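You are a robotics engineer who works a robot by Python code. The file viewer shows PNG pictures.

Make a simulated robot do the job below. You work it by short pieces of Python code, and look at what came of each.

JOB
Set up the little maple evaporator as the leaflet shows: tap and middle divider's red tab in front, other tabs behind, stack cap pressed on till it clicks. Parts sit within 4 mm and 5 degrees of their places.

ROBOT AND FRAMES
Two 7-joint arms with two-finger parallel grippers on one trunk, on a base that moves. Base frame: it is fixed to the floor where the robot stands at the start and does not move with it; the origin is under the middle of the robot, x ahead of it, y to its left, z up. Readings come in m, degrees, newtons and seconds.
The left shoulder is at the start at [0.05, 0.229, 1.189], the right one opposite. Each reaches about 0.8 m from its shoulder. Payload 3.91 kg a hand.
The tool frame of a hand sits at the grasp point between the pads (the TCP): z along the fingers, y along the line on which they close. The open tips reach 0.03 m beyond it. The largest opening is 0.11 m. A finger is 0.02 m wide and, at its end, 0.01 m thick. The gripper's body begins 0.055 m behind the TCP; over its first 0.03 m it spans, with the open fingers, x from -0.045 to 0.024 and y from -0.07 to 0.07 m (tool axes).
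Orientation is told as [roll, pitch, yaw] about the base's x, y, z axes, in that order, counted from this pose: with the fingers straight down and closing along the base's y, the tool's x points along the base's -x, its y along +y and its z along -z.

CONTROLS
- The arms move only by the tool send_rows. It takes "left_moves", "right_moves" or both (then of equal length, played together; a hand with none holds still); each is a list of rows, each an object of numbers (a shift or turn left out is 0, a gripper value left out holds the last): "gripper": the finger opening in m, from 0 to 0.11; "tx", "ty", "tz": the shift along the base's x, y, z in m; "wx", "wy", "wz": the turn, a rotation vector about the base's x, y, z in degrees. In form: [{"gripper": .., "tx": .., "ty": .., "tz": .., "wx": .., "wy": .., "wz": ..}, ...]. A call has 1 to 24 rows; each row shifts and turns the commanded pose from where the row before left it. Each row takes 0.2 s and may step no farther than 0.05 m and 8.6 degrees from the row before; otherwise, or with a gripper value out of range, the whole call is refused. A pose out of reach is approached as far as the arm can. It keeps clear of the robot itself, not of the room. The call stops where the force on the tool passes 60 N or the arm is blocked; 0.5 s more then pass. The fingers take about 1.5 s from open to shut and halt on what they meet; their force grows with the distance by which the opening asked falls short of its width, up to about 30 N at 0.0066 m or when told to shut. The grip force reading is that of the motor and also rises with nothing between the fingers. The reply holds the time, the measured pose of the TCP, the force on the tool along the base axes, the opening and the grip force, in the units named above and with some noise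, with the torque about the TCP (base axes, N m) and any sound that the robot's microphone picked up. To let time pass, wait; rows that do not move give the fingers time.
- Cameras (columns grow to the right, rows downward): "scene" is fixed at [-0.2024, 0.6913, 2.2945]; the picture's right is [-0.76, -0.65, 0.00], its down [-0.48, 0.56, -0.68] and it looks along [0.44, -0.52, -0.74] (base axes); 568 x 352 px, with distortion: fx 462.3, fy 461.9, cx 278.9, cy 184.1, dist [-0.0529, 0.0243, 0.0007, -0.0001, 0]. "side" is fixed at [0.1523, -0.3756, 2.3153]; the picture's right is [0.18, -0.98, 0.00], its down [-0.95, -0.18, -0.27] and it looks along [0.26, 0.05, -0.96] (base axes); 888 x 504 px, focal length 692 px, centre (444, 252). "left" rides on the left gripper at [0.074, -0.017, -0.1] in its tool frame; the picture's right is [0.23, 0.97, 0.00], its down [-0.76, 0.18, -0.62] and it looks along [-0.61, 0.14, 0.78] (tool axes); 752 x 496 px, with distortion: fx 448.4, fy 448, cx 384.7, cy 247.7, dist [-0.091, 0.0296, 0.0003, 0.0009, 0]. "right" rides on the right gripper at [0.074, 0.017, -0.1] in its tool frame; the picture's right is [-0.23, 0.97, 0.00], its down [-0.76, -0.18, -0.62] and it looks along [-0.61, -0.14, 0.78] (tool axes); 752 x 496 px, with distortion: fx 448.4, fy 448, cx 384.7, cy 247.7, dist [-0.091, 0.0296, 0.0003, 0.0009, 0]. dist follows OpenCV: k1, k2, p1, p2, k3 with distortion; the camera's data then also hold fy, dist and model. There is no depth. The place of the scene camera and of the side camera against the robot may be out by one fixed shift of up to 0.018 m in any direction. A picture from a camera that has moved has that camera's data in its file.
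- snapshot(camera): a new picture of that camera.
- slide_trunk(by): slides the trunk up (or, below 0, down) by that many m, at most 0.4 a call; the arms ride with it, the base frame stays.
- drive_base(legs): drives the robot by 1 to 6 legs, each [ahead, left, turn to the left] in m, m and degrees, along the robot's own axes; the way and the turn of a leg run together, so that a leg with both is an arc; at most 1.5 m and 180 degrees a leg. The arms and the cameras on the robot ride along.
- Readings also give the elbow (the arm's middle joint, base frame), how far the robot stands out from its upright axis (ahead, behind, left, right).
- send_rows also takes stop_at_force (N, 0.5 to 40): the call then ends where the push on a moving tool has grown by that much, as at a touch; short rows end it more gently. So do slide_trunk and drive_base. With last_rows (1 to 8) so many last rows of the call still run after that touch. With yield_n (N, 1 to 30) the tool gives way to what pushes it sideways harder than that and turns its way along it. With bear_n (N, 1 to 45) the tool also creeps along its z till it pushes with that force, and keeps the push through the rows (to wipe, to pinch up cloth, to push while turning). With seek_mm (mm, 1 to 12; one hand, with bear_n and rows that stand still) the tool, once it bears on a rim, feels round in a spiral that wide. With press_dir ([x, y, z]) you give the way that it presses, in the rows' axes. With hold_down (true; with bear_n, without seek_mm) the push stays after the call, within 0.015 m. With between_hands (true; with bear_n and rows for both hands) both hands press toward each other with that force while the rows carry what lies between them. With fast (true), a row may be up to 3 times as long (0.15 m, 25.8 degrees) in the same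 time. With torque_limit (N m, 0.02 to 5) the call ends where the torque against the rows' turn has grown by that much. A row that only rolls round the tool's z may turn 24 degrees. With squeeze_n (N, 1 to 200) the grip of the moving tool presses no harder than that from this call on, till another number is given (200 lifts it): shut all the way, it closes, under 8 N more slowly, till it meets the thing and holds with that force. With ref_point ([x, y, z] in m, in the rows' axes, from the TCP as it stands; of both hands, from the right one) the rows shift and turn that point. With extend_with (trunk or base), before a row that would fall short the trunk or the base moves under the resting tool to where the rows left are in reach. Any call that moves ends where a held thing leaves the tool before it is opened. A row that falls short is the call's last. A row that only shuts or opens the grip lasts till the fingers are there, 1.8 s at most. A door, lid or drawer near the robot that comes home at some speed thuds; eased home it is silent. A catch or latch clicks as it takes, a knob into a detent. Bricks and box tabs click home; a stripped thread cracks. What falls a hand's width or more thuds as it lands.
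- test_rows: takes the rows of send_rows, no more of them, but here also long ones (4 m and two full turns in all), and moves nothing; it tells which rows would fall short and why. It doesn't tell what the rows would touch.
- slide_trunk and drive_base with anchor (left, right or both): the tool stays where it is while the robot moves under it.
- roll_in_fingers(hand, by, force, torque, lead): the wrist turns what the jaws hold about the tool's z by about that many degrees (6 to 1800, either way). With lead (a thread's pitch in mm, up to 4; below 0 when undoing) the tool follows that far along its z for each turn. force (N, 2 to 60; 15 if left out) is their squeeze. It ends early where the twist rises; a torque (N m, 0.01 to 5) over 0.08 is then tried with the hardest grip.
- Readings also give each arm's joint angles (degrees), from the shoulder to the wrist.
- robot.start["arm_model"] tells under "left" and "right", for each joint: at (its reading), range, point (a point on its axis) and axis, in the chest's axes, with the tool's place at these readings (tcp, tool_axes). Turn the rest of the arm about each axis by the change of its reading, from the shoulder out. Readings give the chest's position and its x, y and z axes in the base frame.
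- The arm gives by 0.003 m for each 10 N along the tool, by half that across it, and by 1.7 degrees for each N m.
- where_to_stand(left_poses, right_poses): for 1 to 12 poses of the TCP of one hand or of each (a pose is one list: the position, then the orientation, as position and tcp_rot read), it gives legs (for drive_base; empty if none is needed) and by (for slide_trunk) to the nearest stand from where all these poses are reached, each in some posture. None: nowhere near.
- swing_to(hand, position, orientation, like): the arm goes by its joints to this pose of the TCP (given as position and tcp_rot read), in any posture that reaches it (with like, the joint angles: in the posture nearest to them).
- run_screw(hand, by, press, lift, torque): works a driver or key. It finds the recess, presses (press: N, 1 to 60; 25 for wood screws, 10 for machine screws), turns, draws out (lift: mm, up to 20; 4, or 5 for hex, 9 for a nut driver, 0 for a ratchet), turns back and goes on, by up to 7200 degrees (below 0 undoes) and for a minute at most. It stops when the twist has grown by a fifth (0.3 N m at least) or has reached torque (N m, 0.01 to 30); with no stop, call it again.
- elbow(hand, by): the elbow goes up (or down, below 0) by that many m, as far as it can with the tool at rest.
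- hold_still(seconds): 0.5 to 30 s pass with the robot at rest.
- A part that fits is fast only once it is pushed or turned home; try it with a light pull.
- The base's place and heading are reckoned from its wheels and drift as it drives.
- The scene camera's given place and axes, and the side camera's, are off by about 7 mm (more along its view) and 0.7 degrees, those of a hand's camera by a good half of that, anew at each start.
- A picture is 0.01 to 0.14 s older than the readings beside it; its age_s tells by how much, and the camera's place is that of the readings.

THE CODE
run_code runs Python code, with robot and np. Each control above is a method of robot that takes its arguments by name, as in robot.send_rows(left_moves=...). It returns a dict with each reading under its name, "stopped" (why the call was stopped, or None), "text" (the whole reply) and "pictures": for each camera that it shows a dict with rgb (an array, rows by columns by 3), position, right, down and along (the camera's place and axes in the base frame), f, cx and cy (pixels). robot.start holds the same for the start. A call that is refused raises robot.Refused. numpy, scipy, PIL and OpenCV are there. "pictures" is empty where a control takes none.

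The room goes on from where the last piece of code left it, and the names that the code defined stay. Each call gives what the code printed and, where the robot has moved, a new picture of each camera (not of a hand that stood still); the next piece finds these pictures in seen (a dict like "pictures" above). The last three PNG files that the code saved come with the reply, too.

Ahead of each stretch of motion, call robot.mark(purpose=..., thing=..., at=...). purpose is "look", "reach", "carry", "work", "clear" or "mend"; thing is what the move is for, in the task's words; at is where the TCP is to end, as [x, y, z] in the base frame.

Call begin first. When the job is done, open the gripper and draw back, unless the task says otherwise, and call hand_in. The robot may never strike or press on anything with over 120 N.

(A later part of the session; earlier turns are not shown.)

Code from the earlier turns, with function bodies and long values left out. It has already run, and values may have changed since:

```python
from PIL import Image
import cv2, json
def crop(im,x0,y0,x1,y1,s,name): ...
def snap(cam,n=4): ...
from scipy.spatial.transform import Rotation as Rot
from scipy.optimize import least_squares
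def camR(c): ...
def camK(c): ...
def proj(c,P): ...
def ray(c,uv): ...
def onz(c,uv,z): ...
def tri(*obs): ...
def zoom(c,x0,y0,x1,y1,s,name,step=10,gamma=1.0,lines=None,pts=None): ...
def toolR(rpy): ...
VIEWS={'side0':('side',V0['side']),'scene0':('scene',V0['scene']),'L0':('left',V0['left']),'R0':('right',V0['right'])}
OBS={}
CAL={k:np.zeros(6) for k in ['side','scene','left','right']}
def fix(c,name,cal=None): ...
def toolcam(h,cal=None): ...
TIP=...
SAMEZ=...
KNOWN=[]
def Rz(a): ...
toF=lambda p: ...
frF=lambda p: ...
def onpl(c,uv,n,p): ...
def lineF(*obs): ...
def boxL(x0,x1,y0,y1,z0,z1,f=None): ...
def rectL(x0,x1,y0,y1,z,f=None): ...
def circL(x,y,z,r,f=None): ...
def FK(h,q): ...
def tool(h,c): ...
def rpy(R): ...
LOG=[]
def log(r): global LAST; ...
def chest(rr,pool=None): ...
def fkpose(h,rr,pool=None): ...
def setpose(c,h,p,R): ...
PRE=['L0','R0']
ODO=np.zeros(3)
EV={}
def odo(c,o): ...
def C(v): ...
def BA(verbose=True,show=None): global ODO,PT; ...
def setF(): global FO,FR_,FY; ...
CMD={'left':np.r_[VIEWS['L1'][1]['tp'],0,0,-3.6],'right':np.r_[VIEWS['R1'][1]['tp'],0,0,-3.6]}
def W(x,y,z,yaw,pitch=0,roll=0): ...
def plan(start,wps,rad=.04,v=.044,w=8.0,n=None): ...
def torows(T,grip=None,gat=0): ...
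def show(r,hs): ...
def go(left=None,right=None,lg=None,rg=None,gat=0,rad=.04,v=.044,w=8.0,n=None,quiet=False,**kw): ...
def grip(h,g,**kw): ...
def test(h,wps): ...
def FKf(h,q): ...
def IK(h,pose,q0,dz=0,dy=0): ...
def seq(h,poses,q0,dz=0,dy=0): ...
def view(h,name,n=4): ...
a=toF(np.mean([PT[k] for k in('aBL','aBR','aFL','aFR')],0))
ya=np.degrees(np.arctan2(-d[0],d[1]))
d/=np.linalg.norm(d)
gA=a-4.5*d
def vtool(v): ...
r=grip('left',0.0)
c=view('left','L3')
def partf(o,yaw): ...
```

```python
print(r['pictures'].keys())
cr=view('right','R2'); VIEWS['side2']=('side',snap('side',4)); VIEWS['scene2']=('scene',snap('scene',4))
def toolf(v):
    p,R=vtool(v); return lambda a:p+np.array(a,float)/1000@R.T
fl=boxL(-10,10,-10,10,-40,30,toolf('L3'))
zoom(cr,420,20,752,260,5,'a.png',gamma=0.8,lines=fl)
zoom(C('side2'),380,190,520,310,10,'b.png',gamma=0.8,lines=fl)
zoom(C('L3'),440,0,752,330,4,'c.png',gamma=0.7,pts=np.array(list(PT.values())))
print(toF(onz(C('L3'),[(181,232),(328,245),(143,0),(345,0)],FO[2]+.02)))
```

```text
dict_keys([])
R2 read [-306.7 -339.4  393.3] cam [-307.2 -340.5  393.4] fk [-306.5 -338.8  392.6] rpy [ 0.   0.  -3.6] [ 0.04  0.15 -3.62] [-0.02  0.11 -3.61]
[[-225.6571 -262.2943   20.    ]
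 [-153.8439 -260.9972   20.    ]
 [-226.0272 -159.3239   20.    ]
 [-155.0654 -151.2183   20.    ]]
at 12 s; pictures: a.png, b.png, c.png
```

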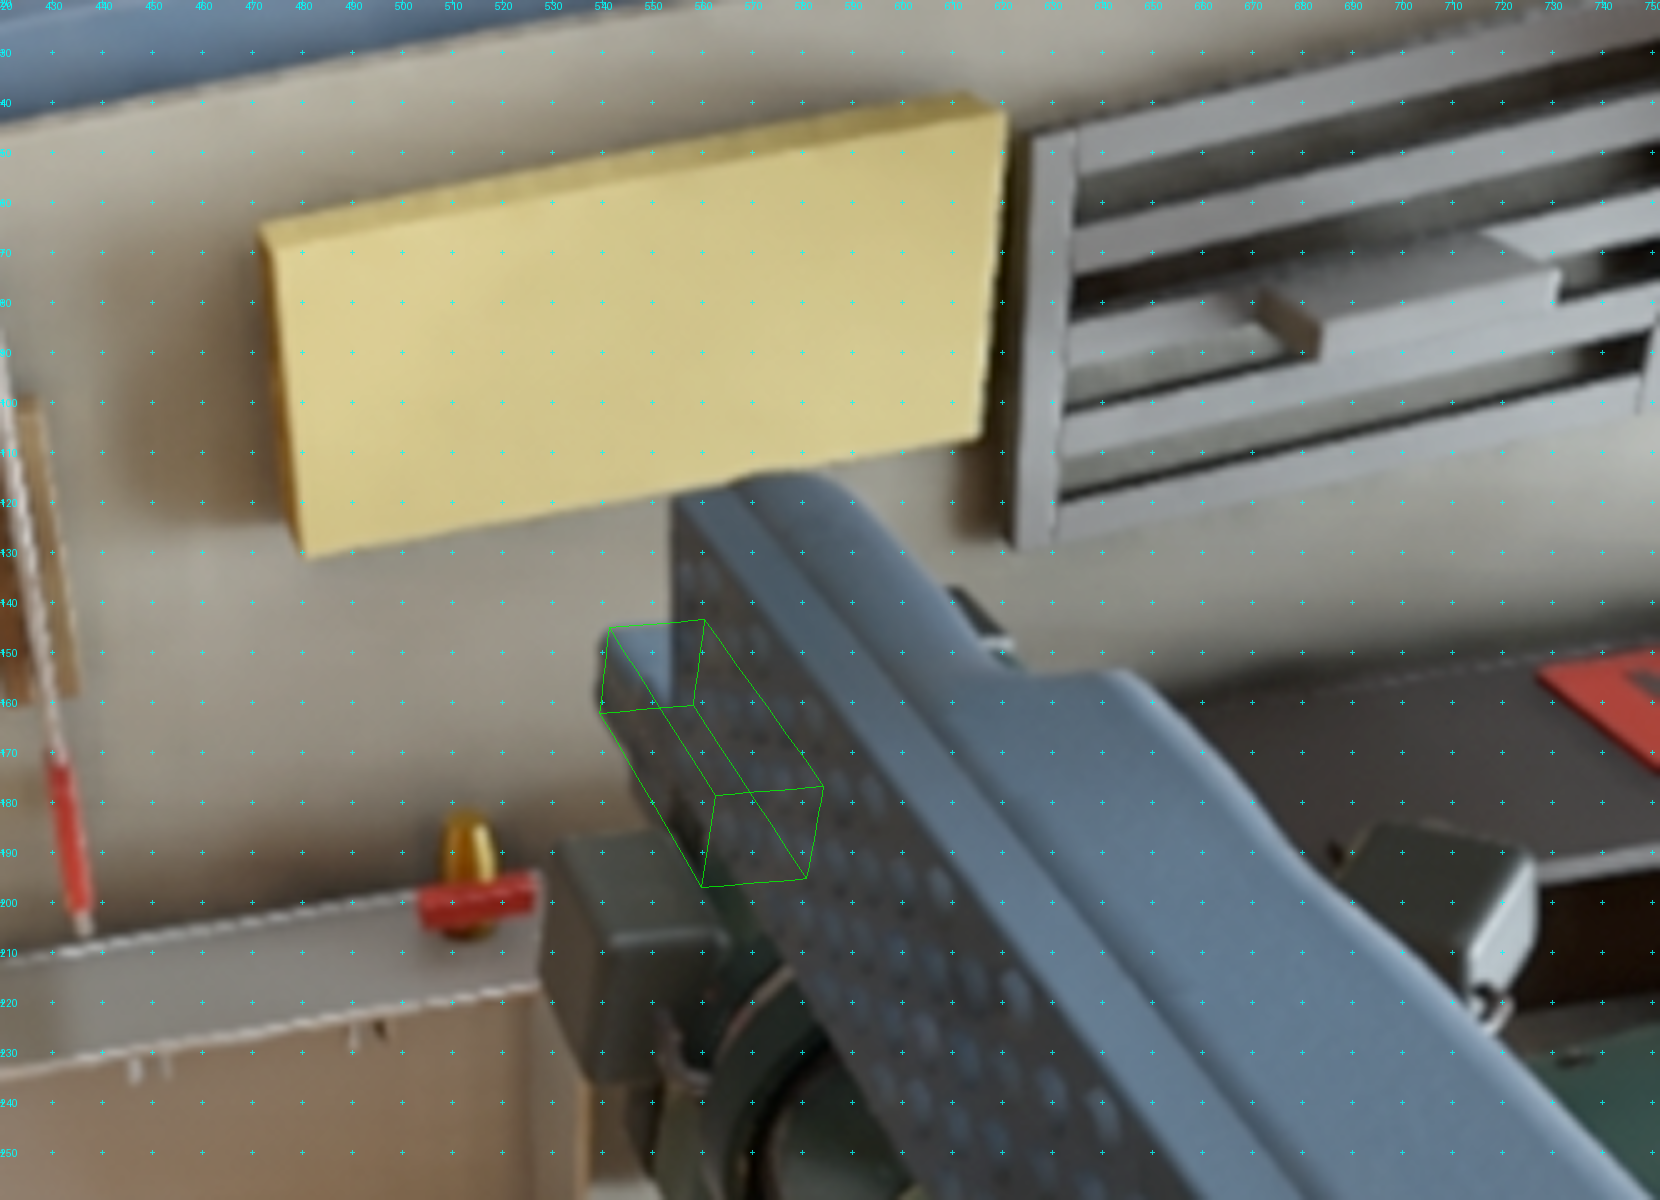

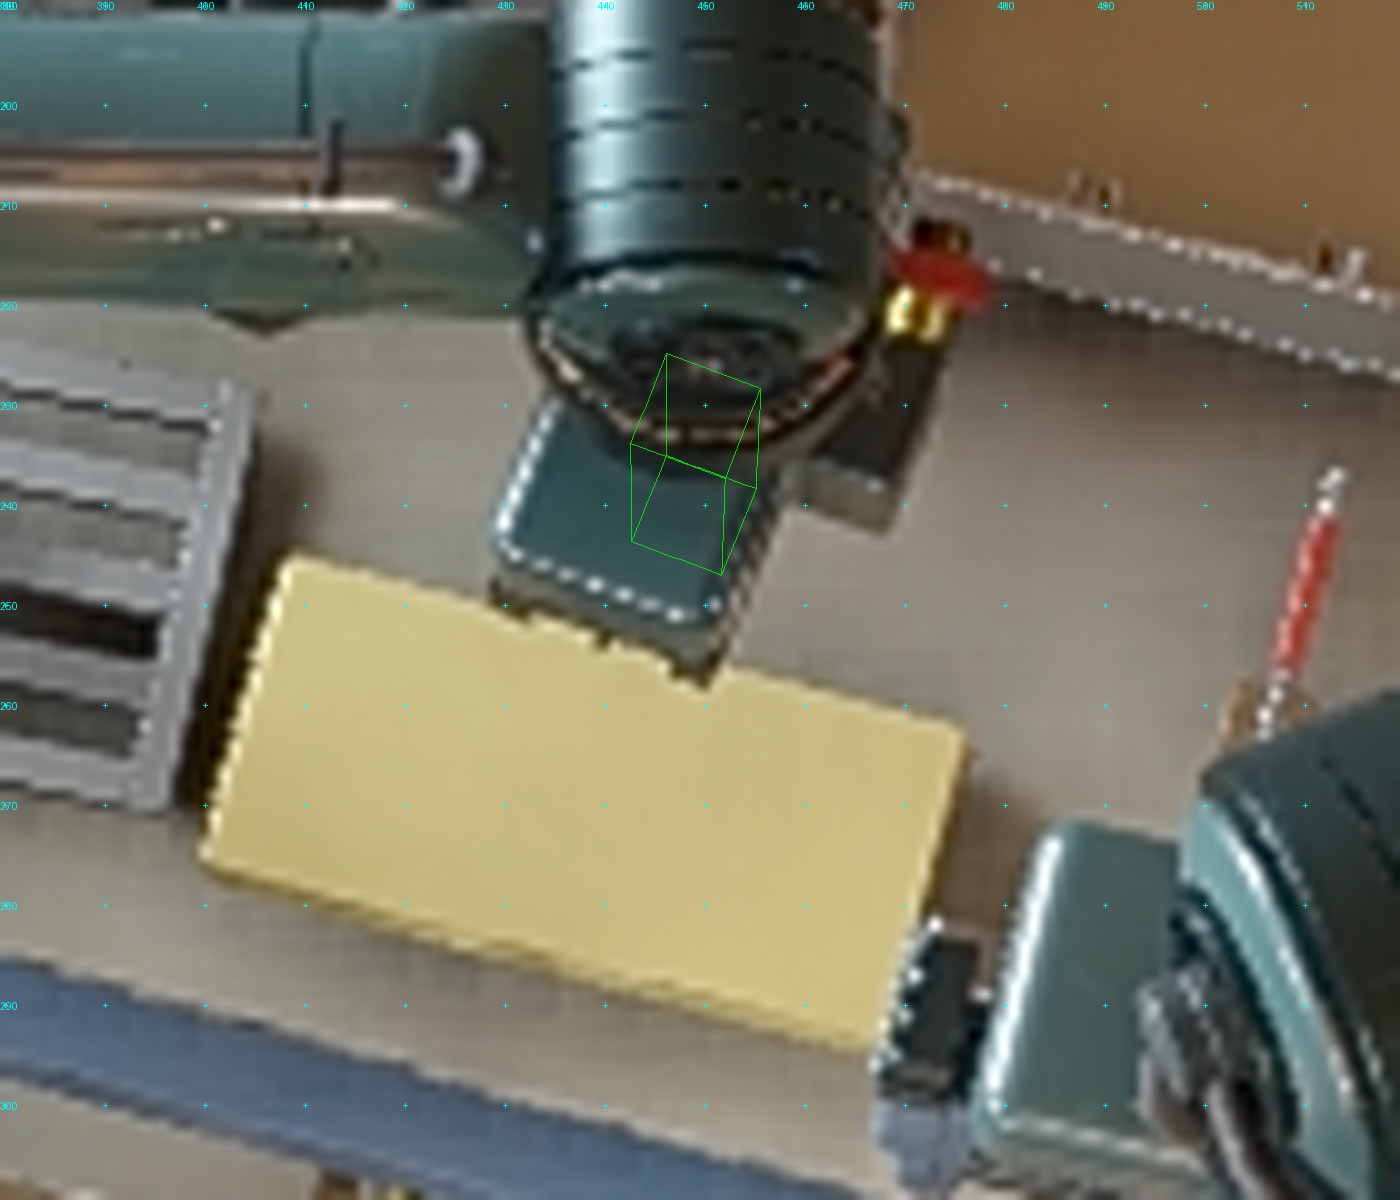

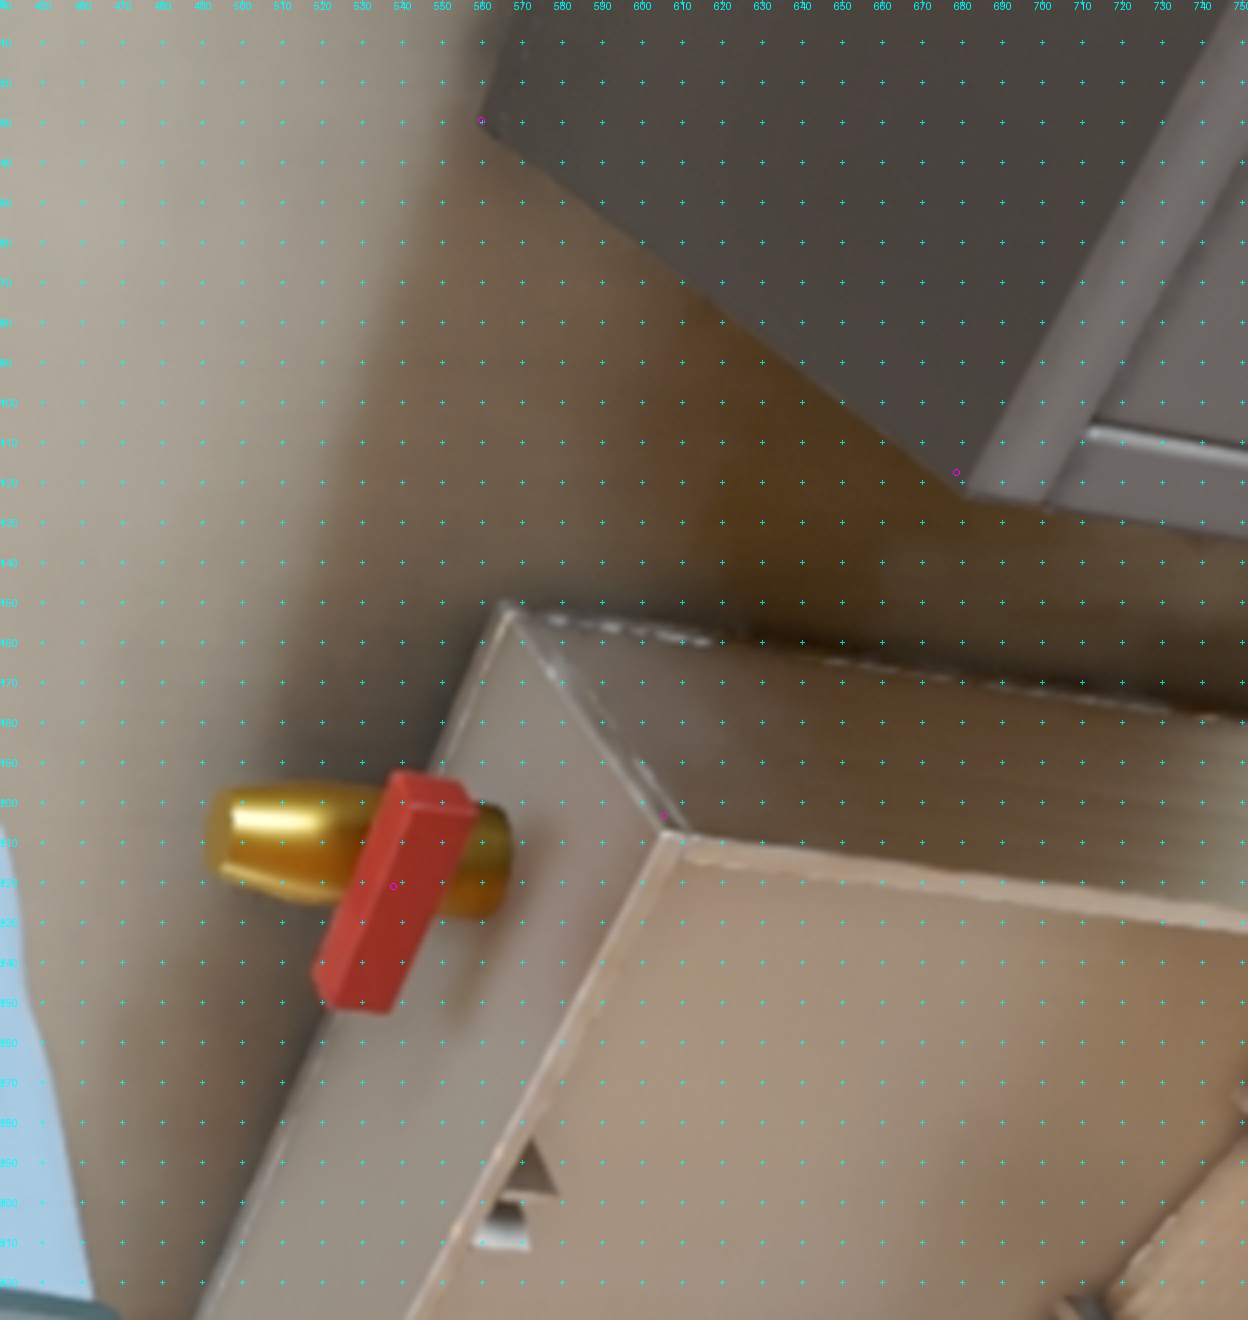

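```python
OBS['L3']=dict(fbFR=(680.5,123),fbFRb=(559,30.5),pFL=(605,206.5),fFR=(181,232),fBR=(327.7,245))
OBS['R1'].update(fFR=(474.5,69),fBR=(480.7,131.3),fBL=(615.7,107),fFL=(621.3,41.3),hFR=(683.7,83.7),hBR=(683.3,91.7),hFL=(732,73),hBL=(731,80.5))
OBS['side0'].update(fBL=(408,244.3),fBR=(476.3,262.3),fFL=(399,275.5),hFL=(353.7,238.7),hBL=(354.7,235),hBR=(377.3,239.5),hFR=(376.5,243.3))
OBS['L0'].update(hFR=(203.3,77.7),hBR=(202.7,87.3),hFL=(253.3,89),hBL=(252.7,98.7))
SAMEZ+= [['fFR','fBR','fBL','fFL'],['hFR','hBR','hFL','hBL']]
BA(show=['matFL','fbFL','fbFR','fFR','fBR','fBL','fFL','hFR','hBR','hFL','hBL','aFR'])
print(toF(vtool('L3')[0]))
def rect(c,quad,size=(600,280)):
    u,v=np.meshgrid(np.linspace(0,1,size[0]),np.linspace(0,1,size[1])); q=np.array(quad)
    Pp=q[0]+u[...,None]*(q[1]-q[0])+v[...,None]*(q[2]-q[0]); m=proj(c,Pp.reshape(-1,3)).reshape(size[1],size[0],2).astype(np.float32)
    return cv2.remap(c['rgb'].astype(np.float32),m[...,0],m[...,1],cv2.INTER_CUBIC)
def hp(im):
    g=im.mean(2); return np.clip(128+40*(cv2.GaussianBlur(g,(0,0),3)-cv2.GaussianBlur(g,(0,0),25)),0,255).astype(np.uint8)
q0=[PT['aFL'],PT['aFR'],PT['aFLb']]; q1=[PT['fBL'],PT['fBR'],PT['fFL']]
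Image.fromarray(np.vstack([np.hstack([hp(rect(C('L0'),q0)),hp(rect(C('R0'),q0))]),np.hstack([hp(rect(C('L3'),q1)),hp(rect(C('R2'),q1))])])).save('a.png')
HC=np.array([-150,-100,170.]); Tt=np.array([0,1,1])/2**.5; Nn=np.array([0,-1,1])/2**.5
Rh=W(*(HC+[-38,0,0]+22*Nn),0,roll=45); Lh=lambda b:W(*(HC+[4.5,0,0]+(48+b)*Tt),0,roll=-45)
seq('left',[('pre',Lh(70)),('take',Lh(0))],LAST['left_joint angles'])
seq('right',[('pre',W(-190,-225,170,90)),('pick',W(-190,-225,32,90)),('hand',Rh),('B pre',W(-100,-522,160,0)),('B',W(-100,-522,82,0)),('slot',W(-58.7,63,128,90)),('slot',W(-58.7,63,128,0)),('slot',W(-58.7,63,128,-90))],[95,55,-95,115,90,-85,-30])
qa=np.array(LAST['right_joint angles']); qb=IK('right',W(-190,-225,170,90),np.array([95,55,-95,115,90,-85,-30.]))[0]
cc,Rc=chest(LAST)
for t in np.linspace(0,1,9):
    p,R,pts=FKf('right',qa+(qb-qa)*t); print(toF(cc+Rc@p).round(0),R[:,2].round(2),toF(cc+Rc@pts[3]).round(0))
```

```text
side0 rms 0.28 {'fbFR': (-1.0, -0.1)} [0.]
L0 rms 0.26 {} [-0.   0.1 -0.3 -0.  -0.1  0.2]
R0 rms 0.3 {} [ 0.1  0.   0.1 -0.1  0.2 -0.1]
scene0 rms 0.32 {'gFR': (1.1, -0.5)} [0.]
L1 rms 0.16 {} [-0.1 -0.3  0.2  0.6  0.1 -0.2]
R1 rms 0.19 {} [ 0.  -0.1 -0.2  0.2 -0.1  0.2]
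L2 rms 0.27 {} [ 0.1  0.8 -0.5 -0.3  0.   0.1]
L3 rms 0.27 {} [ 0.2 -0.7  0.4 -0.1  0.3  0.1]
left tips [[0.4, -0.3], [-0.4, 2.1], [0.6, -1.3], [-1.2, 1.0], [1.8, -0.3], [-0.6, -0.8], [-1.7, 0.5]]
right tips [[0.4, -0.3], [0.6, 0.9], [-0.6, -1.1], [-0.4, 1.0]]
side [ 0.3086 15.6518  1.3607] [ 0.0471 -0.0924 -0.0632]
scene [6.9178 6.8365 6.0259] [ 0.104   0.5719 -0.0849]
left [-0.5519  2.2266  2.5646] [-0.1015  0.3313  0.2001]
right [ 0.7535 -0.2243  4.2677] [-0.0046  0.2826 -0.0536]
odo [ 0.0009 -0.      0.0012] F [ 0.6905 -0.1316  0.8679] -5.089196544692936
matFL [0.4685 0.1909 0.8679] [-249.7  301.5    0. ] [1.2 1.2 1.4]
fbFL [0.6294 0.0245 0.9675] [-74.7 150.   99.6] [1.  0.8 1.2]
fbFR [ 0.6029 -0.2744  0.9674] [ -74.6 -150.1   99.5] [0.6 0.6 1.1]
fFR [ 0.4447 -0.3703  0.8886] [-223.7 -259.6   20.7] [0.5 0.7 1.1]
fBR [ 0.5151 -0.3756  0.8884] [-153.1 -258.6   20.5] [0.5 0.7 1.1]
fBL [ 0.5271 -0.2264  0.8884] [-154.3 -108.9   20.6] [0.7 0.8 1.2]
fFL [ 0.4567 -0.2213  0.8885] [-224.9 -110.1   20.6] [0.6 0.7 1.2]
hFR [ 0.5132 -0.1609  0.9015] [-174.   -44.9   33.6] [0.7 0.6 1.3]
hBR [ 0.5222 -0.1609  0.9017] [-165.1  -44.1   33.8] [0.7 0.6 1.3]
hFL [ 0.5141 -0.1126  0.9019] [-177.4    3.3   34. ] [0.7 0.6 1.3]
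hBL [ 0.523  -0.1123  0.9019] [-168.6    4.4   34. ] [0.7 0.6 1.3]
aFR [ 0.5161 -0.3795  0.9381] [-151.7 -262.4   70.2] [0.5 0.6 1. ]
[-135.4271 -193.3976   91.7893]
  pre        [ 77.  31. -61. 108.  99. -71.  73.] err 0.0 elbow [-249.  373.  266.]
  take       [ 73.  24. -67. 106.  90. -66.  75.] err 0.0 elbow [-238.  338.  244.]
  pre        [102.  60. -96. 125.  98. -91. -24.] err 0.0 elbow [-330. -491.  355.]
  pick       [  86.   58. -106.  123.   78.  -75.  -22.] err 0.0 elbow [-318. -485.  304.]
  hand       [ 87.  65. -87. 125. 114. -53.  53.] err 0.0 elbow [-348. -505.  314.]
  B pre      [ 102.   76. -100.   79.   93.  -92.    5.] err 0.0 elbow [-400. -528.  337.]
  B          [  93.   75. -104.   79.   93.  -80.    5.] err 0.0 elbow [-396. -527.  322.]
  slot       [ 93.  -1. -95.  65.  95. -86. -23.] err 0.0 elbow [-195. -205.  335.]
  slot       [  99.   -2. -105.   65.  105.  -80.   66.] err 0.0 elbow [-198. -199.  365.]
  slot       [ 107.   -5. -119.   65.  120.  -72.  152.] err 0.0 elbow [-208. -184.  403.]
[-306. -338.  392.] [-0. -0. -1.] [-534. -503.  477.]
[-280. -268.  399.] [ 0.12  0.61 -0.79] [-539. -523.  433.]
[-243. -231.  456.] [ 0.24  0.93 -0.27] [-530. -537.  392.]
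[-187. -244.  509.] [0.42 0.88 0.21] [-509. -544.  355.]
[-113. -271.  504.] [0.67 0.64 0.37] [-477. -545.  329.]
[ -51. -269.  433.] [0.88 0.46 0.13] [-439. -540.  315.]
[ -40. -235.  323.] [ 0.84  0.41 -0.35] [-399. -528.  315.]
[ -96. -208.  221.] [ 0.51  0.31 -0.81] [-361. -512.  328.]
[-190. -225.  170.] [-0.  0. -1.] [-330. -491.  355.]
at 12 s; pictures: a.png
```

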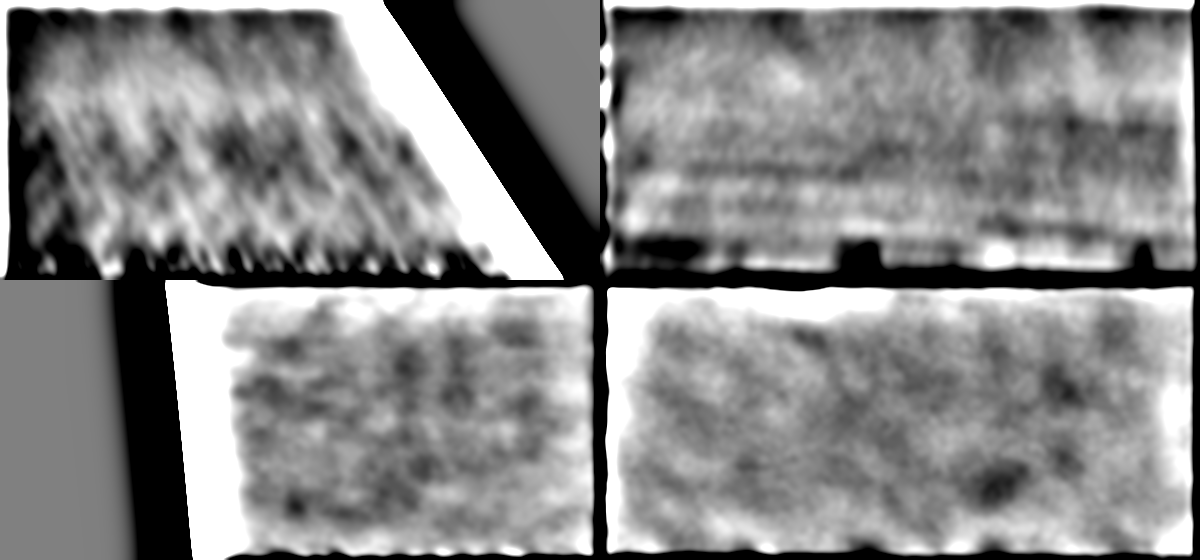

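```python
qa=np.array(LAST['right_joint angles']); RP=W(-188.7,-222.3,130,-89.55); qb=IK('right',RP,np.array([95,55,-95,115,-90,85,-30.]))[0]; print(qb)
for t in np.linspace(0,1,9):
    p,R,pts=FKf('right',qa+(qb-qa)*t); print(toF(cc+Rc@p).round(0),R[:,2].round(2),toF(cc+Rc@pts[3]).round(0))
robot.mark(purpose='mend',thing='first fire brick, tipped flat',at=Lh(70)[:3].tolist())
test('left',[Lh(70),Lh(0),Lh(60),W(58.7,65,230,-90),W(58.7,65,130,-90)])
r=go(left=[Lh(70)],lg=.05)
```

```text
[ 95.0843  60.0366 -95.9599 125.4959 -88.8346  87.2677 -23.6746]
[-306. -338.  392.] [-0. -0. -1.] [-534. -503.  477.]
[-292. -364.  356.] [ 0.02  0.1  -0.99] [-537. -523.  434.]
[-274. -374.  314.] [ 0.03  0.19 -0.98] [-528. -537.  392.]
[-254. -365.  272.] [ 0.02  0.25 -0.97] [-507. -544.  355.]
[-234. -342.  234.] [-0.    0.28 -0.96] [-476. -545.  327.]
[-216. -309.  201.] [-0.03  0.27 -0.96] [-438. -539.  310.]
[-203. -274.  174.] [-0.04  0.22 -0.98] [-398. -528.  305.]
[-194. -242.  150.] [-0.04  0.12 -0.99] [-359. -511.  314.]
[-189. -222.  130.] [-0.  0. -1.] [-325. -490.  334.]
left every row is in reach 

left F [-146.8  -18.3  256.4] cmd [-145.5  -16.6  253.4] fk [-146.2  -17.3  256.1] rot [-45.1, -0.2, -5.0] [-45.    0.   -5.1] 
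  force [0.6, 0.1, -0.3] M [0.0, -0.04, -0.02] gap 0.0501 0.1 
  q [85.6, 34.0, -71.8, 108.5, 105.0, -62.8, 71.4] elbow [0.472, 0.2738, 1.1734]
t 15.0 trunk [-0.409, 0.094] stopped None ["left joints allow a turn about the tool's z of: [240.0, -140.0]", 'stops so far: 1']
at 15 s; pictures: scene, left, side
```

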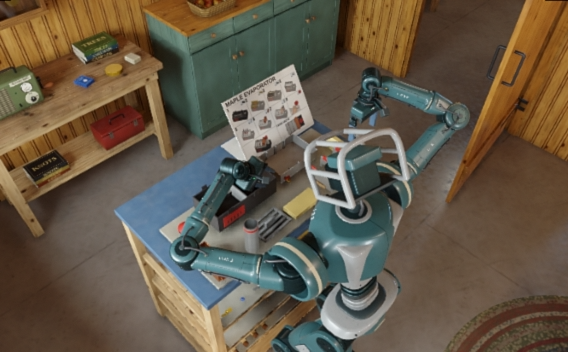

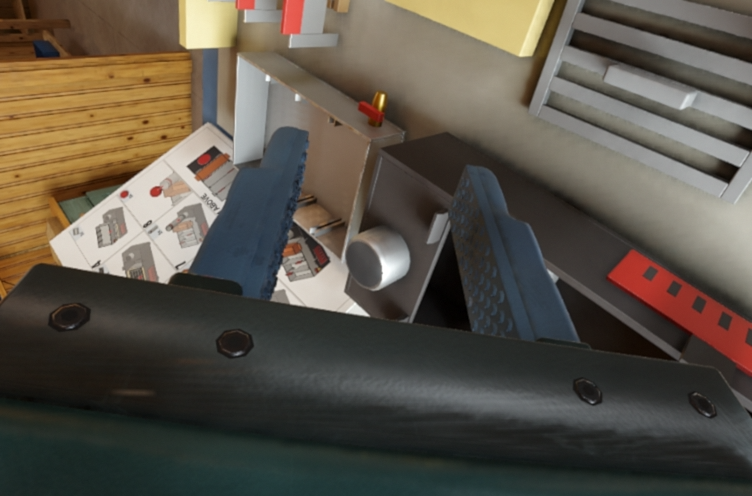

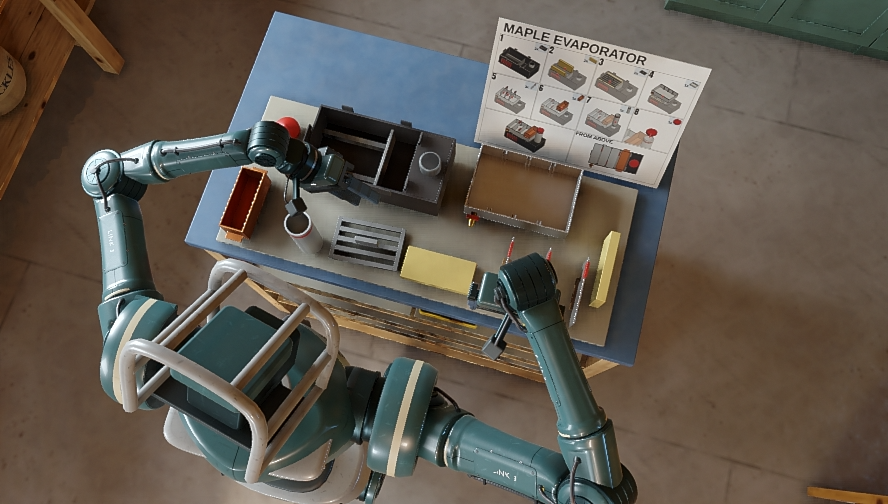

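```python
c=view('left','L4')
zoom(c,330,0,752,330,4,'b.png',gamma=0.7,pts=np.array(list(PT.values())))
robot.mark(purpose='mend',thing='first fire brick, tipped flat',at=frF([-188.7,-222.3,32.5]).tolist())
r=robot.swing_to(hand='right',position=RP[:3].tolist(),orientation=RP[3:].tolist(),like=qb.tolist()); log(r); CMD['right']=RP.copy(); show(r,['right','left'])
c=view('right','R3')
zoom(c,150,0,600,330,3.5,'a.png',gamma=0.8,pts=np.array(list(PT.values())))
```

```text
L4 read [-146.8  -18.3  256.4] cam [-147.8  -18.5  256.5] fk [-146.2  -17.3  256.1] rpy [-45.1  -0.2  -5. ] [-45.3   -0.26  -4.97] [-45.2   -0.14  -4.87]
right F [-188.2 -221.1  128.9] cmd [-188.7 -222.3  130. ] fk [-187.9 -222.3  125.8] rot [-0.4, 0.0, -94.7] [  0.    0.  -94.6] 
  force [-0.5, -0.9, -0.1] M [-0.02, -0.04, -0.01] gap 0.1098 0.0 
  q [90.6, 59.9, -91.8, 125.1, -90.3, 89.0, -23.7] elbow [0.322, -0.5921, 1.1943]
left F [-146.9  -18.7  256. ] cmd [-145.5  -16.6  253.4] fk [-146.6  -18.1  251.4] rot [-45.0, 0.0, -5.1] [-45.    0.   -5.1] 
  force [-0.8, -0.4, 0.2] M [0.0, -0.05, -0.02] gap 0.0501 0.1 
  q [85.5, 34.0, -72.6, 108.5, 105.0, -62.3, 71.0] elbow [0.4722, 0.2729, 1.1751]
t 18.8 trunk [-0.409, 0.094] stopped None ['stops so far: 1']
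R3 read [-188.2 -221.1  128.9] cam [-188.5 -223.8  129.3] fk [-187.9 -222.3  125.8] rpy [ -0.4   0.  -94.7] [ -0.2   -0.05 -94.74] [ -0.26  -0.12 -94.72]
at 19 s; pictures: scene, right, side, b.png, a.png
```

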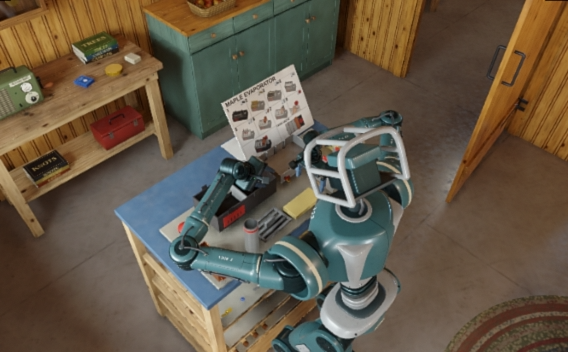

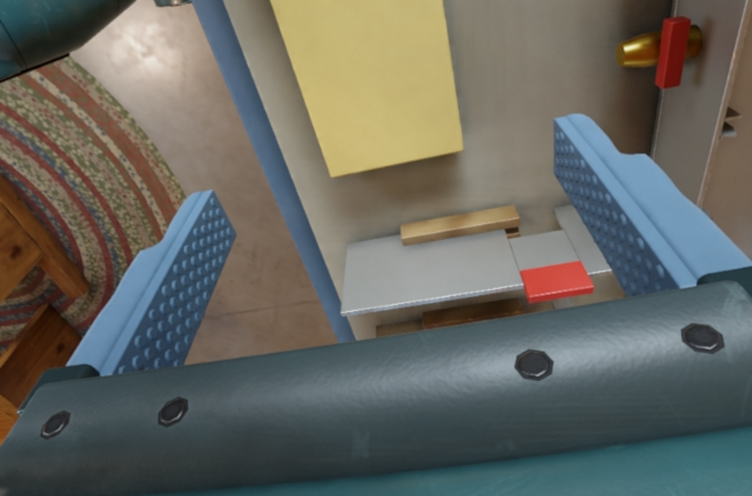

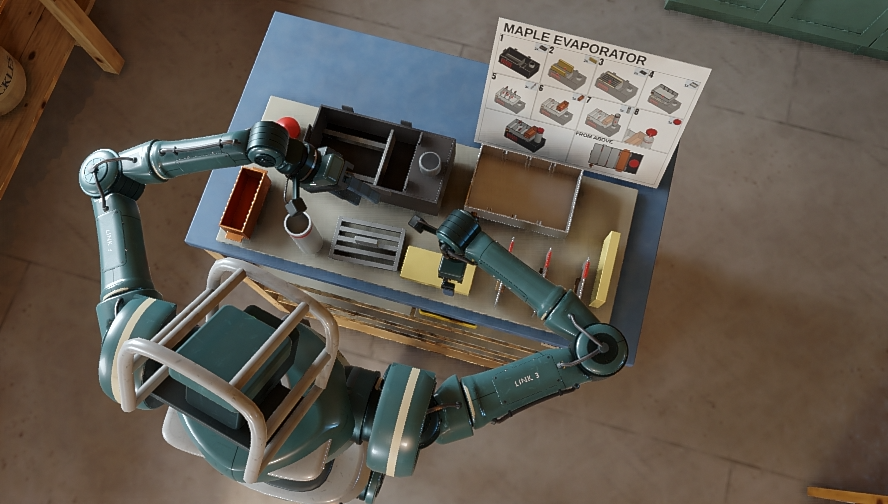

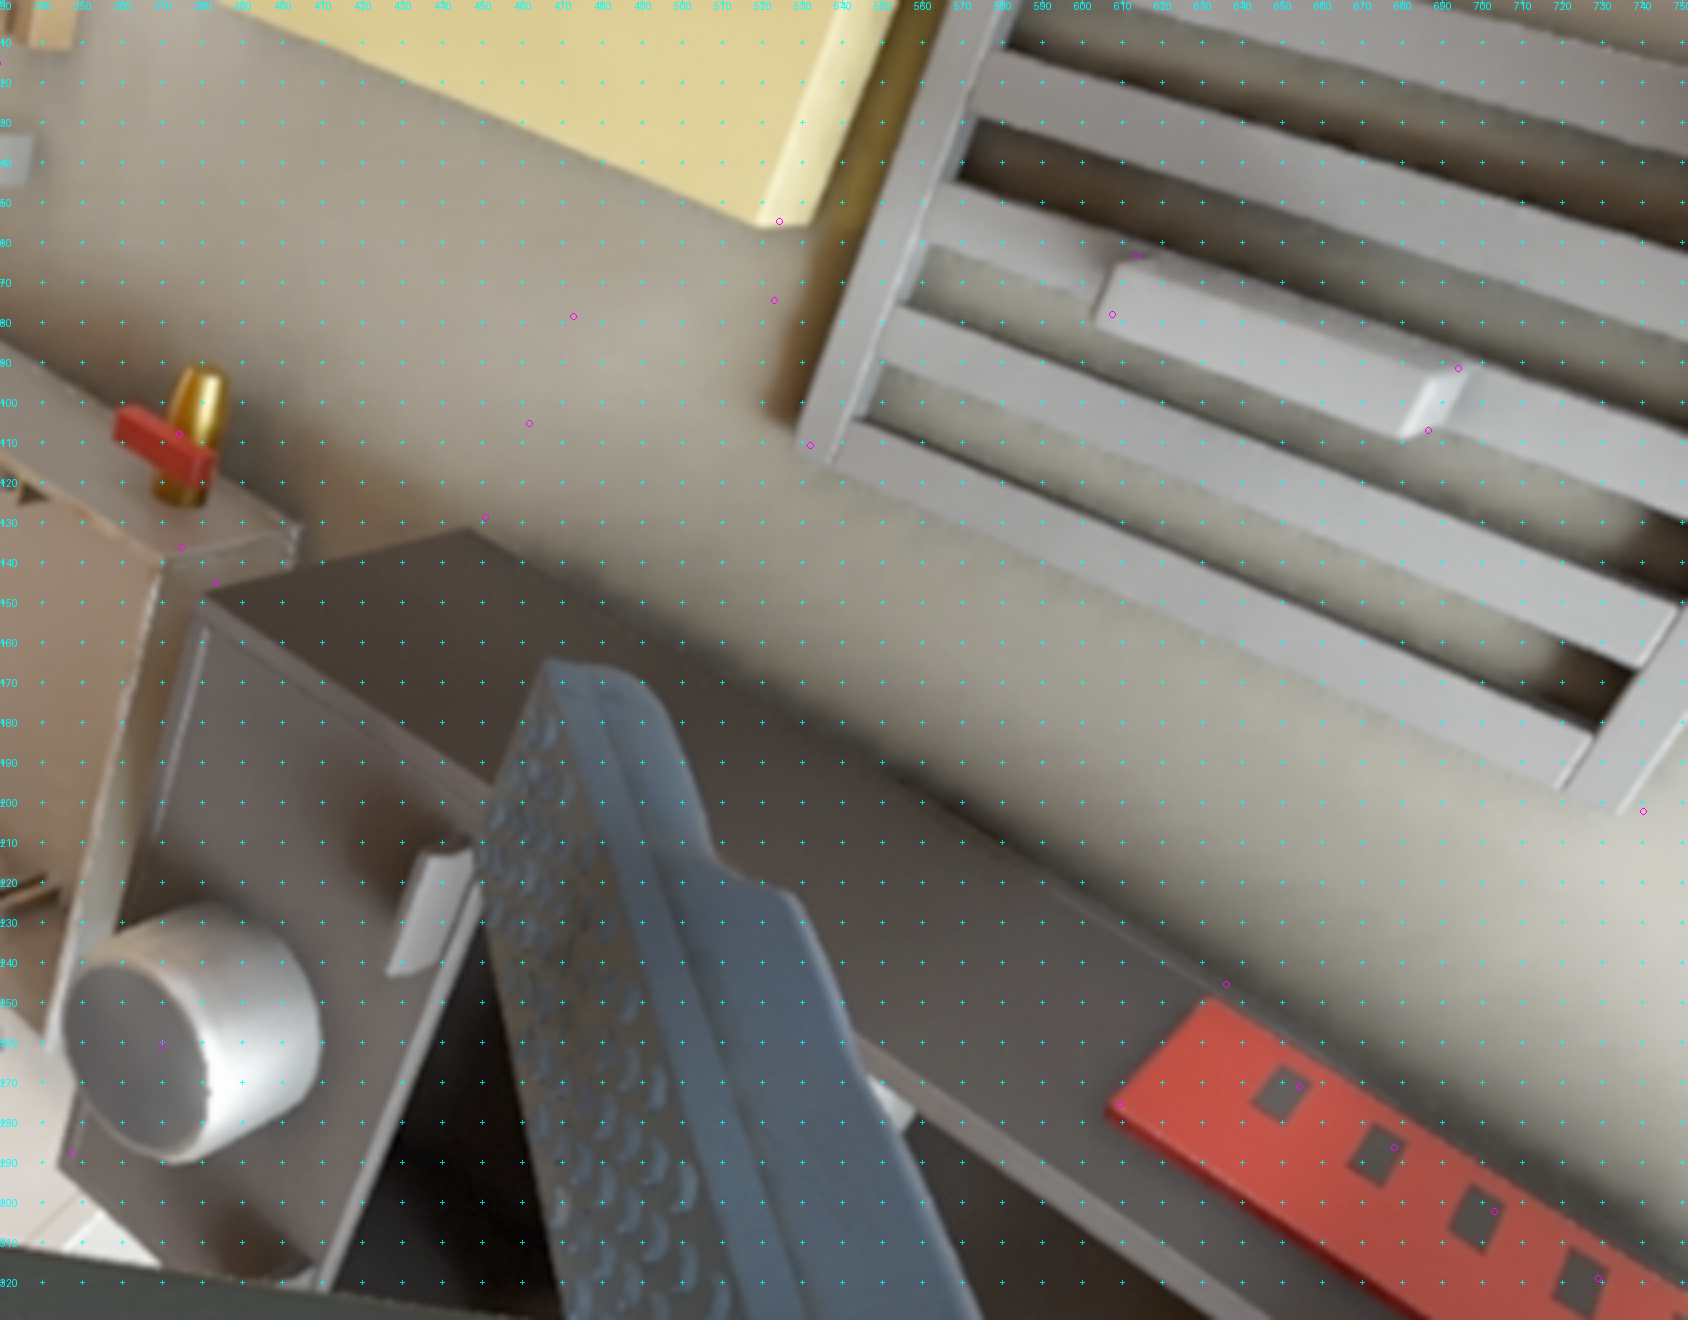

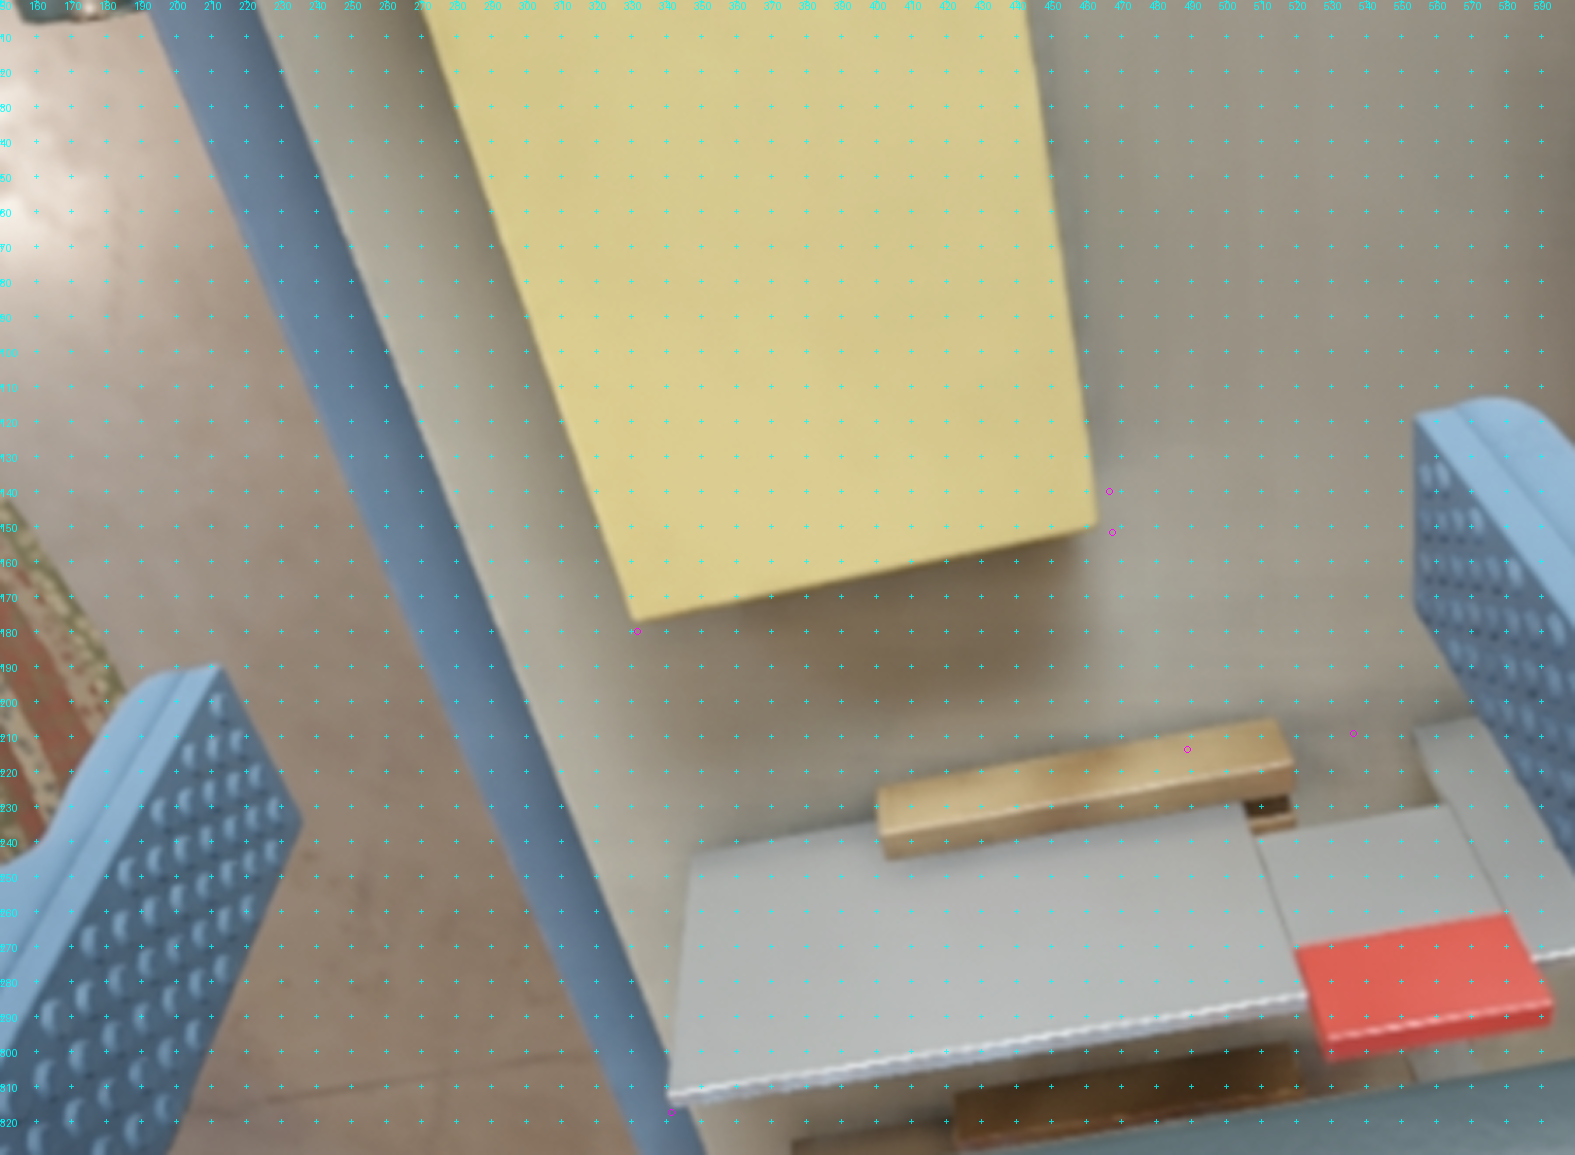

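```python
def chest(rr,pool=None):
    pool=pool or LOG
    xy=np.mean([a['chest position'][:2] for a in pool if 'chest position' in a]+[a['robot x, y, heading'][:2] for a in pool if 'robot x, y, heading' in a],0)
    A=np.array(rr['chest axes']); hd=np.degrees(np.arctan2(A[0,1],A[0,0]))
    return np.r_[xy,rr['chest position'][2]],Rz(hd)
print([a['chest position'] for a in LOG],LAST['chest axes'])
def view(h,name,n=4):
    c=snap(h,n); rr=LAST
    pf,Rf=fkpose(h,rr); pc,Rc=tool(h,c); pr=np.array(rr[h+'_position']); Rr=toolR(rr[h+'_tcp_rot'])
    p=(2*pf+pc+pr)/4; p[2]=(pf[2]+pc[2]+pr[2])/3; R=Rot.from_matrix([Rf,Rr,Rr,Rc]).mean().as_matrix()
    VIEWS[name]=(h,setpose(c,h,p,R)); print(name,'read',toF(pr).round(1),'cam',toF(pc).round(1),'fk',toF(pf).round(1),'rpy',rpy(Rr).round(2),rpy(Rc).round(2),rpy(Rf).round(2))
    return C(name)
view('right','R3'); view('left','L5')
OBS['L4']=dict(fBL=(518,56),gBR=(528,112),gBL=(734,203.7),hFR=(608.7,65.5),hBR=(603,80.5),hFL=(686.5,94),hBL=(679.3,109.3),fbFR=(380,147.3),fbFRb=(446.7,131.3),fbBR=(343,291),pFL=(370.3,139),v5=(649.5,273),v4=(673.3,288.3),v3=(698.3,304.3),v2=(724.3,320.5),dBR=(632.5,248))
OBS['R3']=dict(fFR=(330.3,177.3),fBR=(463.5,149.5),d1F=(340.5,313.5))
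def track(va,vb,keys=None,w=9):
    ks=keys or list(OBS[va]); a=cv2.cvtColor(VIEWS[va][1]['rgb'],cv2.COLOR_RGB2GRAY); b=cv2.cvtColor(VIEWS[vb][1]['rgb'],cv2.COLOR_RGB2GRAY)
    p=np.float32([OBS[va][k] for k in ks]); q,st,er=cv2.calcOpticalFlowPyrLK(a,b,p,None,winSize=(2*w+1,2*w+1))
    return {k:tuple(x) for k,x,e in zip(ks,q.tolist(),er.ravel()) if e<8},(q-p)
t,d=track('L4','L5'); print(d.round(1).tolist())
TIPZ=np.array([.03])
def BA(verbose=True,show=None,sp=.0006,sr=.0015):
    global PT,ODO,TIPZ
    names=[k for k in dict.fromkeys(k for v in OBS for k in OBS[v]) if sum(k in OBS[v] for v in OBS)>1]
    idx={k:i for i,k in enumerate(names)}; cams=list(CAL)
    P0=np.array([tri(*[(C(v),OBS[v][k]) for v in OBS if k in OBS[v]])[0] for k in names])
    hv=[v for v in OBS if VIEWS[v][0] in('left','right')]; o0=28+6*len(hv)
    def res(x,rep=False):
        cal={c:x[6*i:6*i+6] for i,c in enumerate(cams)}; e={v:x[28+6*i:34+6*i] for i,v in enumerate(hv)}
        Pn=x[o0:].reshape(-1,3); r=[x[24:27]/.005,(x[27:28]-.03)/.004]
        for v in OBS:
            n,c=VIEWS[v]; ks=[k for k in OBS[v] if k in idx]
            if v in PRE: c=odo(c,x[24:27])
            d=proj(fix(c,n,cal[n]+e.get(v,0)),Pn[[idx[k] for k in ks]])-np.array([OBS[v][k] for k in ks])
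            if rep: print(v,'rms',np.sqrt((d**2).mean()).round(2),{k:tuple(a.round(1).tolist()) for k,a in zip(ks,d) if np.abs(a).max()>1.0},(e.get(v,np.zeros(1))*1000).round(1))
            r.append(d.ravel()/(0.4 if n in('side','scene') else 0.5))
        for h in TIP:
            d=proj(toolcam(h,cal[h]),[[a[0],a[1],x[27]] for a,b in TIP[h]])-np.array([b for a,b in TIP[h]])
            if rep: print(h,'tips',d.round(1).tolist())
            r.append(d.ravel()/1.5)
        for c in cams:
            s=(.012,.012) if c in('side','scene') else (.003,.006)
            r+= [cal[c][:3]/s[0],cal[c][3:]/s[1]]
        for v in hv: r+=[e[v][:3]/sp,e[v][3:]/sr]
        for g in SAMEZ:
            z=Pn[[idx[k] for k in g if k in idx],2]
            if len(z): r.append((z-z.mean())/.0004)
        for k,ax,val,sg in KNOWN:
            ks=k if isinstance(k,list) else [k]
            r.append([(Pn[[idx[j] for j in ks]].mean(0)@np.array(ax)-val)/sg])
        return np.concatenate(r)
    x0=np.r_[np.concatenate([CAL[c] for c in cams]),ODO,TIPZ,np.concatenate([EV.get(v,np.zeros(6)) for v in hv]),P0.ravel()]
    s=least_squares(res,x0,loss='soft_l1',f_scale=2,x_scale=.001,ftol=1e-4,max_nfev=12)
    for i,c in enumerate(cams): CAL[c]=s.x[6*i:6*i+6]
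    for i,v in enumerate(hv): EV[v]=s.x[28+6*i:34+6*i]
    ODO=s.x[24:27]; TIPZ=s.x[27:28]; PT=dict(zip(names,s.x[o0:].reshape(-1,3))); setF()
    if verbose:
        res(s.x,True); cov=np.linalg.inv(s.jac.T@s.jac); sa=np.sqrt(np.diag(cov)); sdv=sa[o0:].reshape(-1,3)
        for c in cams: print(c,CAL[c][:3]*1000,np.degrees(CAL[c][3:]))
        print('odo',ODO,'F',FO,FY,'tipz',TIPZ,sa[27])
        for k in (show or names): print(k,PT[k],toF(PT[k]).round(1),(sdv[idx[k]]*1000).round(1))
import time; t0=time.time()
BA(show=['matFL','fbFL','fbFR','fFR','fBR','fBL','fFL','hFR','hBL','aFR','col']); print(time.time()-t0)
print(toF(vtool('L3')[0]),toF(vtool('R3')[0]),toF(vtool('L4')[0]))
```

```text
[[0.1323, -0.0907, 1.1876], [0.1316, -0.0902, 1.1891], [0.1317, -0.0901, 1.1891], [0.1316, -0.0902, 1.1891], [0.1312, -0.0907, 1.1881], [0.1313, -0.091, 1.1923]] [[0.998, -0.0629, 0.0002], [0.0629, 0.998, 0.0], [-0.0002, 0.0, 1.0]]
R3 read [-188.2 -221.1  128.9] cam [-188.5 -223.8  129.3] fk [-187.9 -222.3  128.9] rpy [ -0.4   0.  -94.7] [ -0.2   -0.05 -94.74] [ -0.26  -0.12 -94.72]
L5 read [-146.9  -18.7  256. ] cam [-147.   -18.6  255.8] fk [-146.6  -18.1  254.6] rpy [-45.    0.   -5.1] [-45.09   0.02  -5.07] [-45.03   0.02  -5.09]
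[[1.600000023841858, -1.2999999523162842], [1.5, -1.7999999523162842], [13.899999618530273, -32.099998474121094], [1.899999976158142, -1.600000023841858], [1.100000023841858, -0.800000011920929], [2.299999952316284, -1.600000023841858], [1.2999999523162842, -0.4000000059604645], [2.299999952316284, -1.0], [0.800000011920929, -0.8999999761581421], [0.800000011920929, -1.600000023841858], [1.7000000476837158, -2.299999952316284], [1.100000023841858, -0.8999999761581421], [1.2000000476837158, -0.800000011920929], [1.100000023841858, -0.6000000238418579], [1.0, -0.6000000238418579], [1.0, -1.600000023841858]]
side0 rms 0.29 {'fbFR': (-1.1, -0.1)} [0.]
L0 rms 0.28 {} [-0.2  0.2 -0.3 -0.2 -0.4  0. ]
R0 rms 0.33 {'fbFR': (0.3, 1.1)} [ 0.1 -0.2  0.1  0.2  0.4 -0.3]
scene0 rms 0.31 {'gFR': (1.1, -0.5)} [0.]
L1 rms 0.16 {} [-0.3 -0.1  0.3  0.4 -0.3 -0.8]
R1 rms 0.25 {} [ 0.1 -0.2  0.1  0.3 -0.4  0.2]
L2 rms 0.28 {} [-0.   0.9 -0.7 -0.6 -0.1  0.1]
L3 rms 0.35 {} [-0.  -0.7  0.2 -0.4  0.3  0.2]
L4 rms 0.39 {'fbFR': (-1.0, -0.0)} [ 1.8 -1.   0.1  2.   2.1  1.1]
R3 rms 0.29 {} [ 0.7  0.4 -0.5 -0.4  0.5  0.2]
left tips [[0.4, -0.1], [-0.5, 2.3], [0.5, -1.2], [-1.3, 1.1], [1.8, -0.1], [-0.6, -0.7], [-1.7, 0.7]]
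right tips [[0.0, -0.3], [0.3, 0.8], [-1.1, -1.2], [-0.8, 0.9]]
side [ 0.2611 15.7045  0.9718] [ 0.053  -0.0875 -0.0686]
scene [6.9536 6.75   5.8833] [ 0.1094  0.5719 -0.085 ]
left [-0.7498  2.7214  2.112 ] [-0.0342  0.4079  0.2321]
right [0.9451 0.1844 3.7545] [-0.0027  0.2626 -0.057 ]
odo [ 0.0012 -0.0003  0.0011] F [ 0.6902 -0.1317  0.8677] -5.004373216103774 tipz [0.0294] 0.0014314858871166166
matFL [0.4687 0.1911 0.8677] [-248.8  302.2    0. ] [1.2 1.2 1.8]
fbFL [0.629  0.0241 0.9689] [-74.6 149.9 101.2] [0.9 0.8 1.7]
fbFR [ 0.6028 -0.2744  0.9682] [ -74.6 -149.7  100.5] [0.6 0.5 1.6]
fFR [ 0.4447 -0.3702  0.8893] [-223.8 -259.    21.6] [0.5 0.6 1.6]
fBR [ 0.5148 -0.3755  0.8891] [-153.5 -258.2   21.4] [0.5 0.6 1.6]
fBL [ 0.5266 -0.2273  0.8894] [-154.6 -109.5   21.7] [0.5 0.6 1.7]
fFL [ 0.4567 -0.2215  0.8893] [-224.8 -109.8   21.6] [0.6 0.7 1.7]
hFR [ 0.5131 -0.1609  0.9019] [-173.9  -44.5   34.2] [0.5 0.5 1.7]
hBL [ 0.5231 -0.1128  0.9025] [-168.1    4.2   34.8] [0.6 0.5 1.7]
aFR [ 0.516  -0.3796  0.9385] [-151.9 -262.2   70.8] [0.5 0.6 1.6]
col [ 0.6808 -0.2453  0.9941] [   0.5 -113.9  126.4] [1.4 0.8 2.6]
3.049997091293335
[-135.6096 -192.9861   92.2076] [-187.4339 -222.1953  129.9606] [-147.809   -16.8273  254.661 ]
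at 19 s; pictures: none, as the robot has not moved
```

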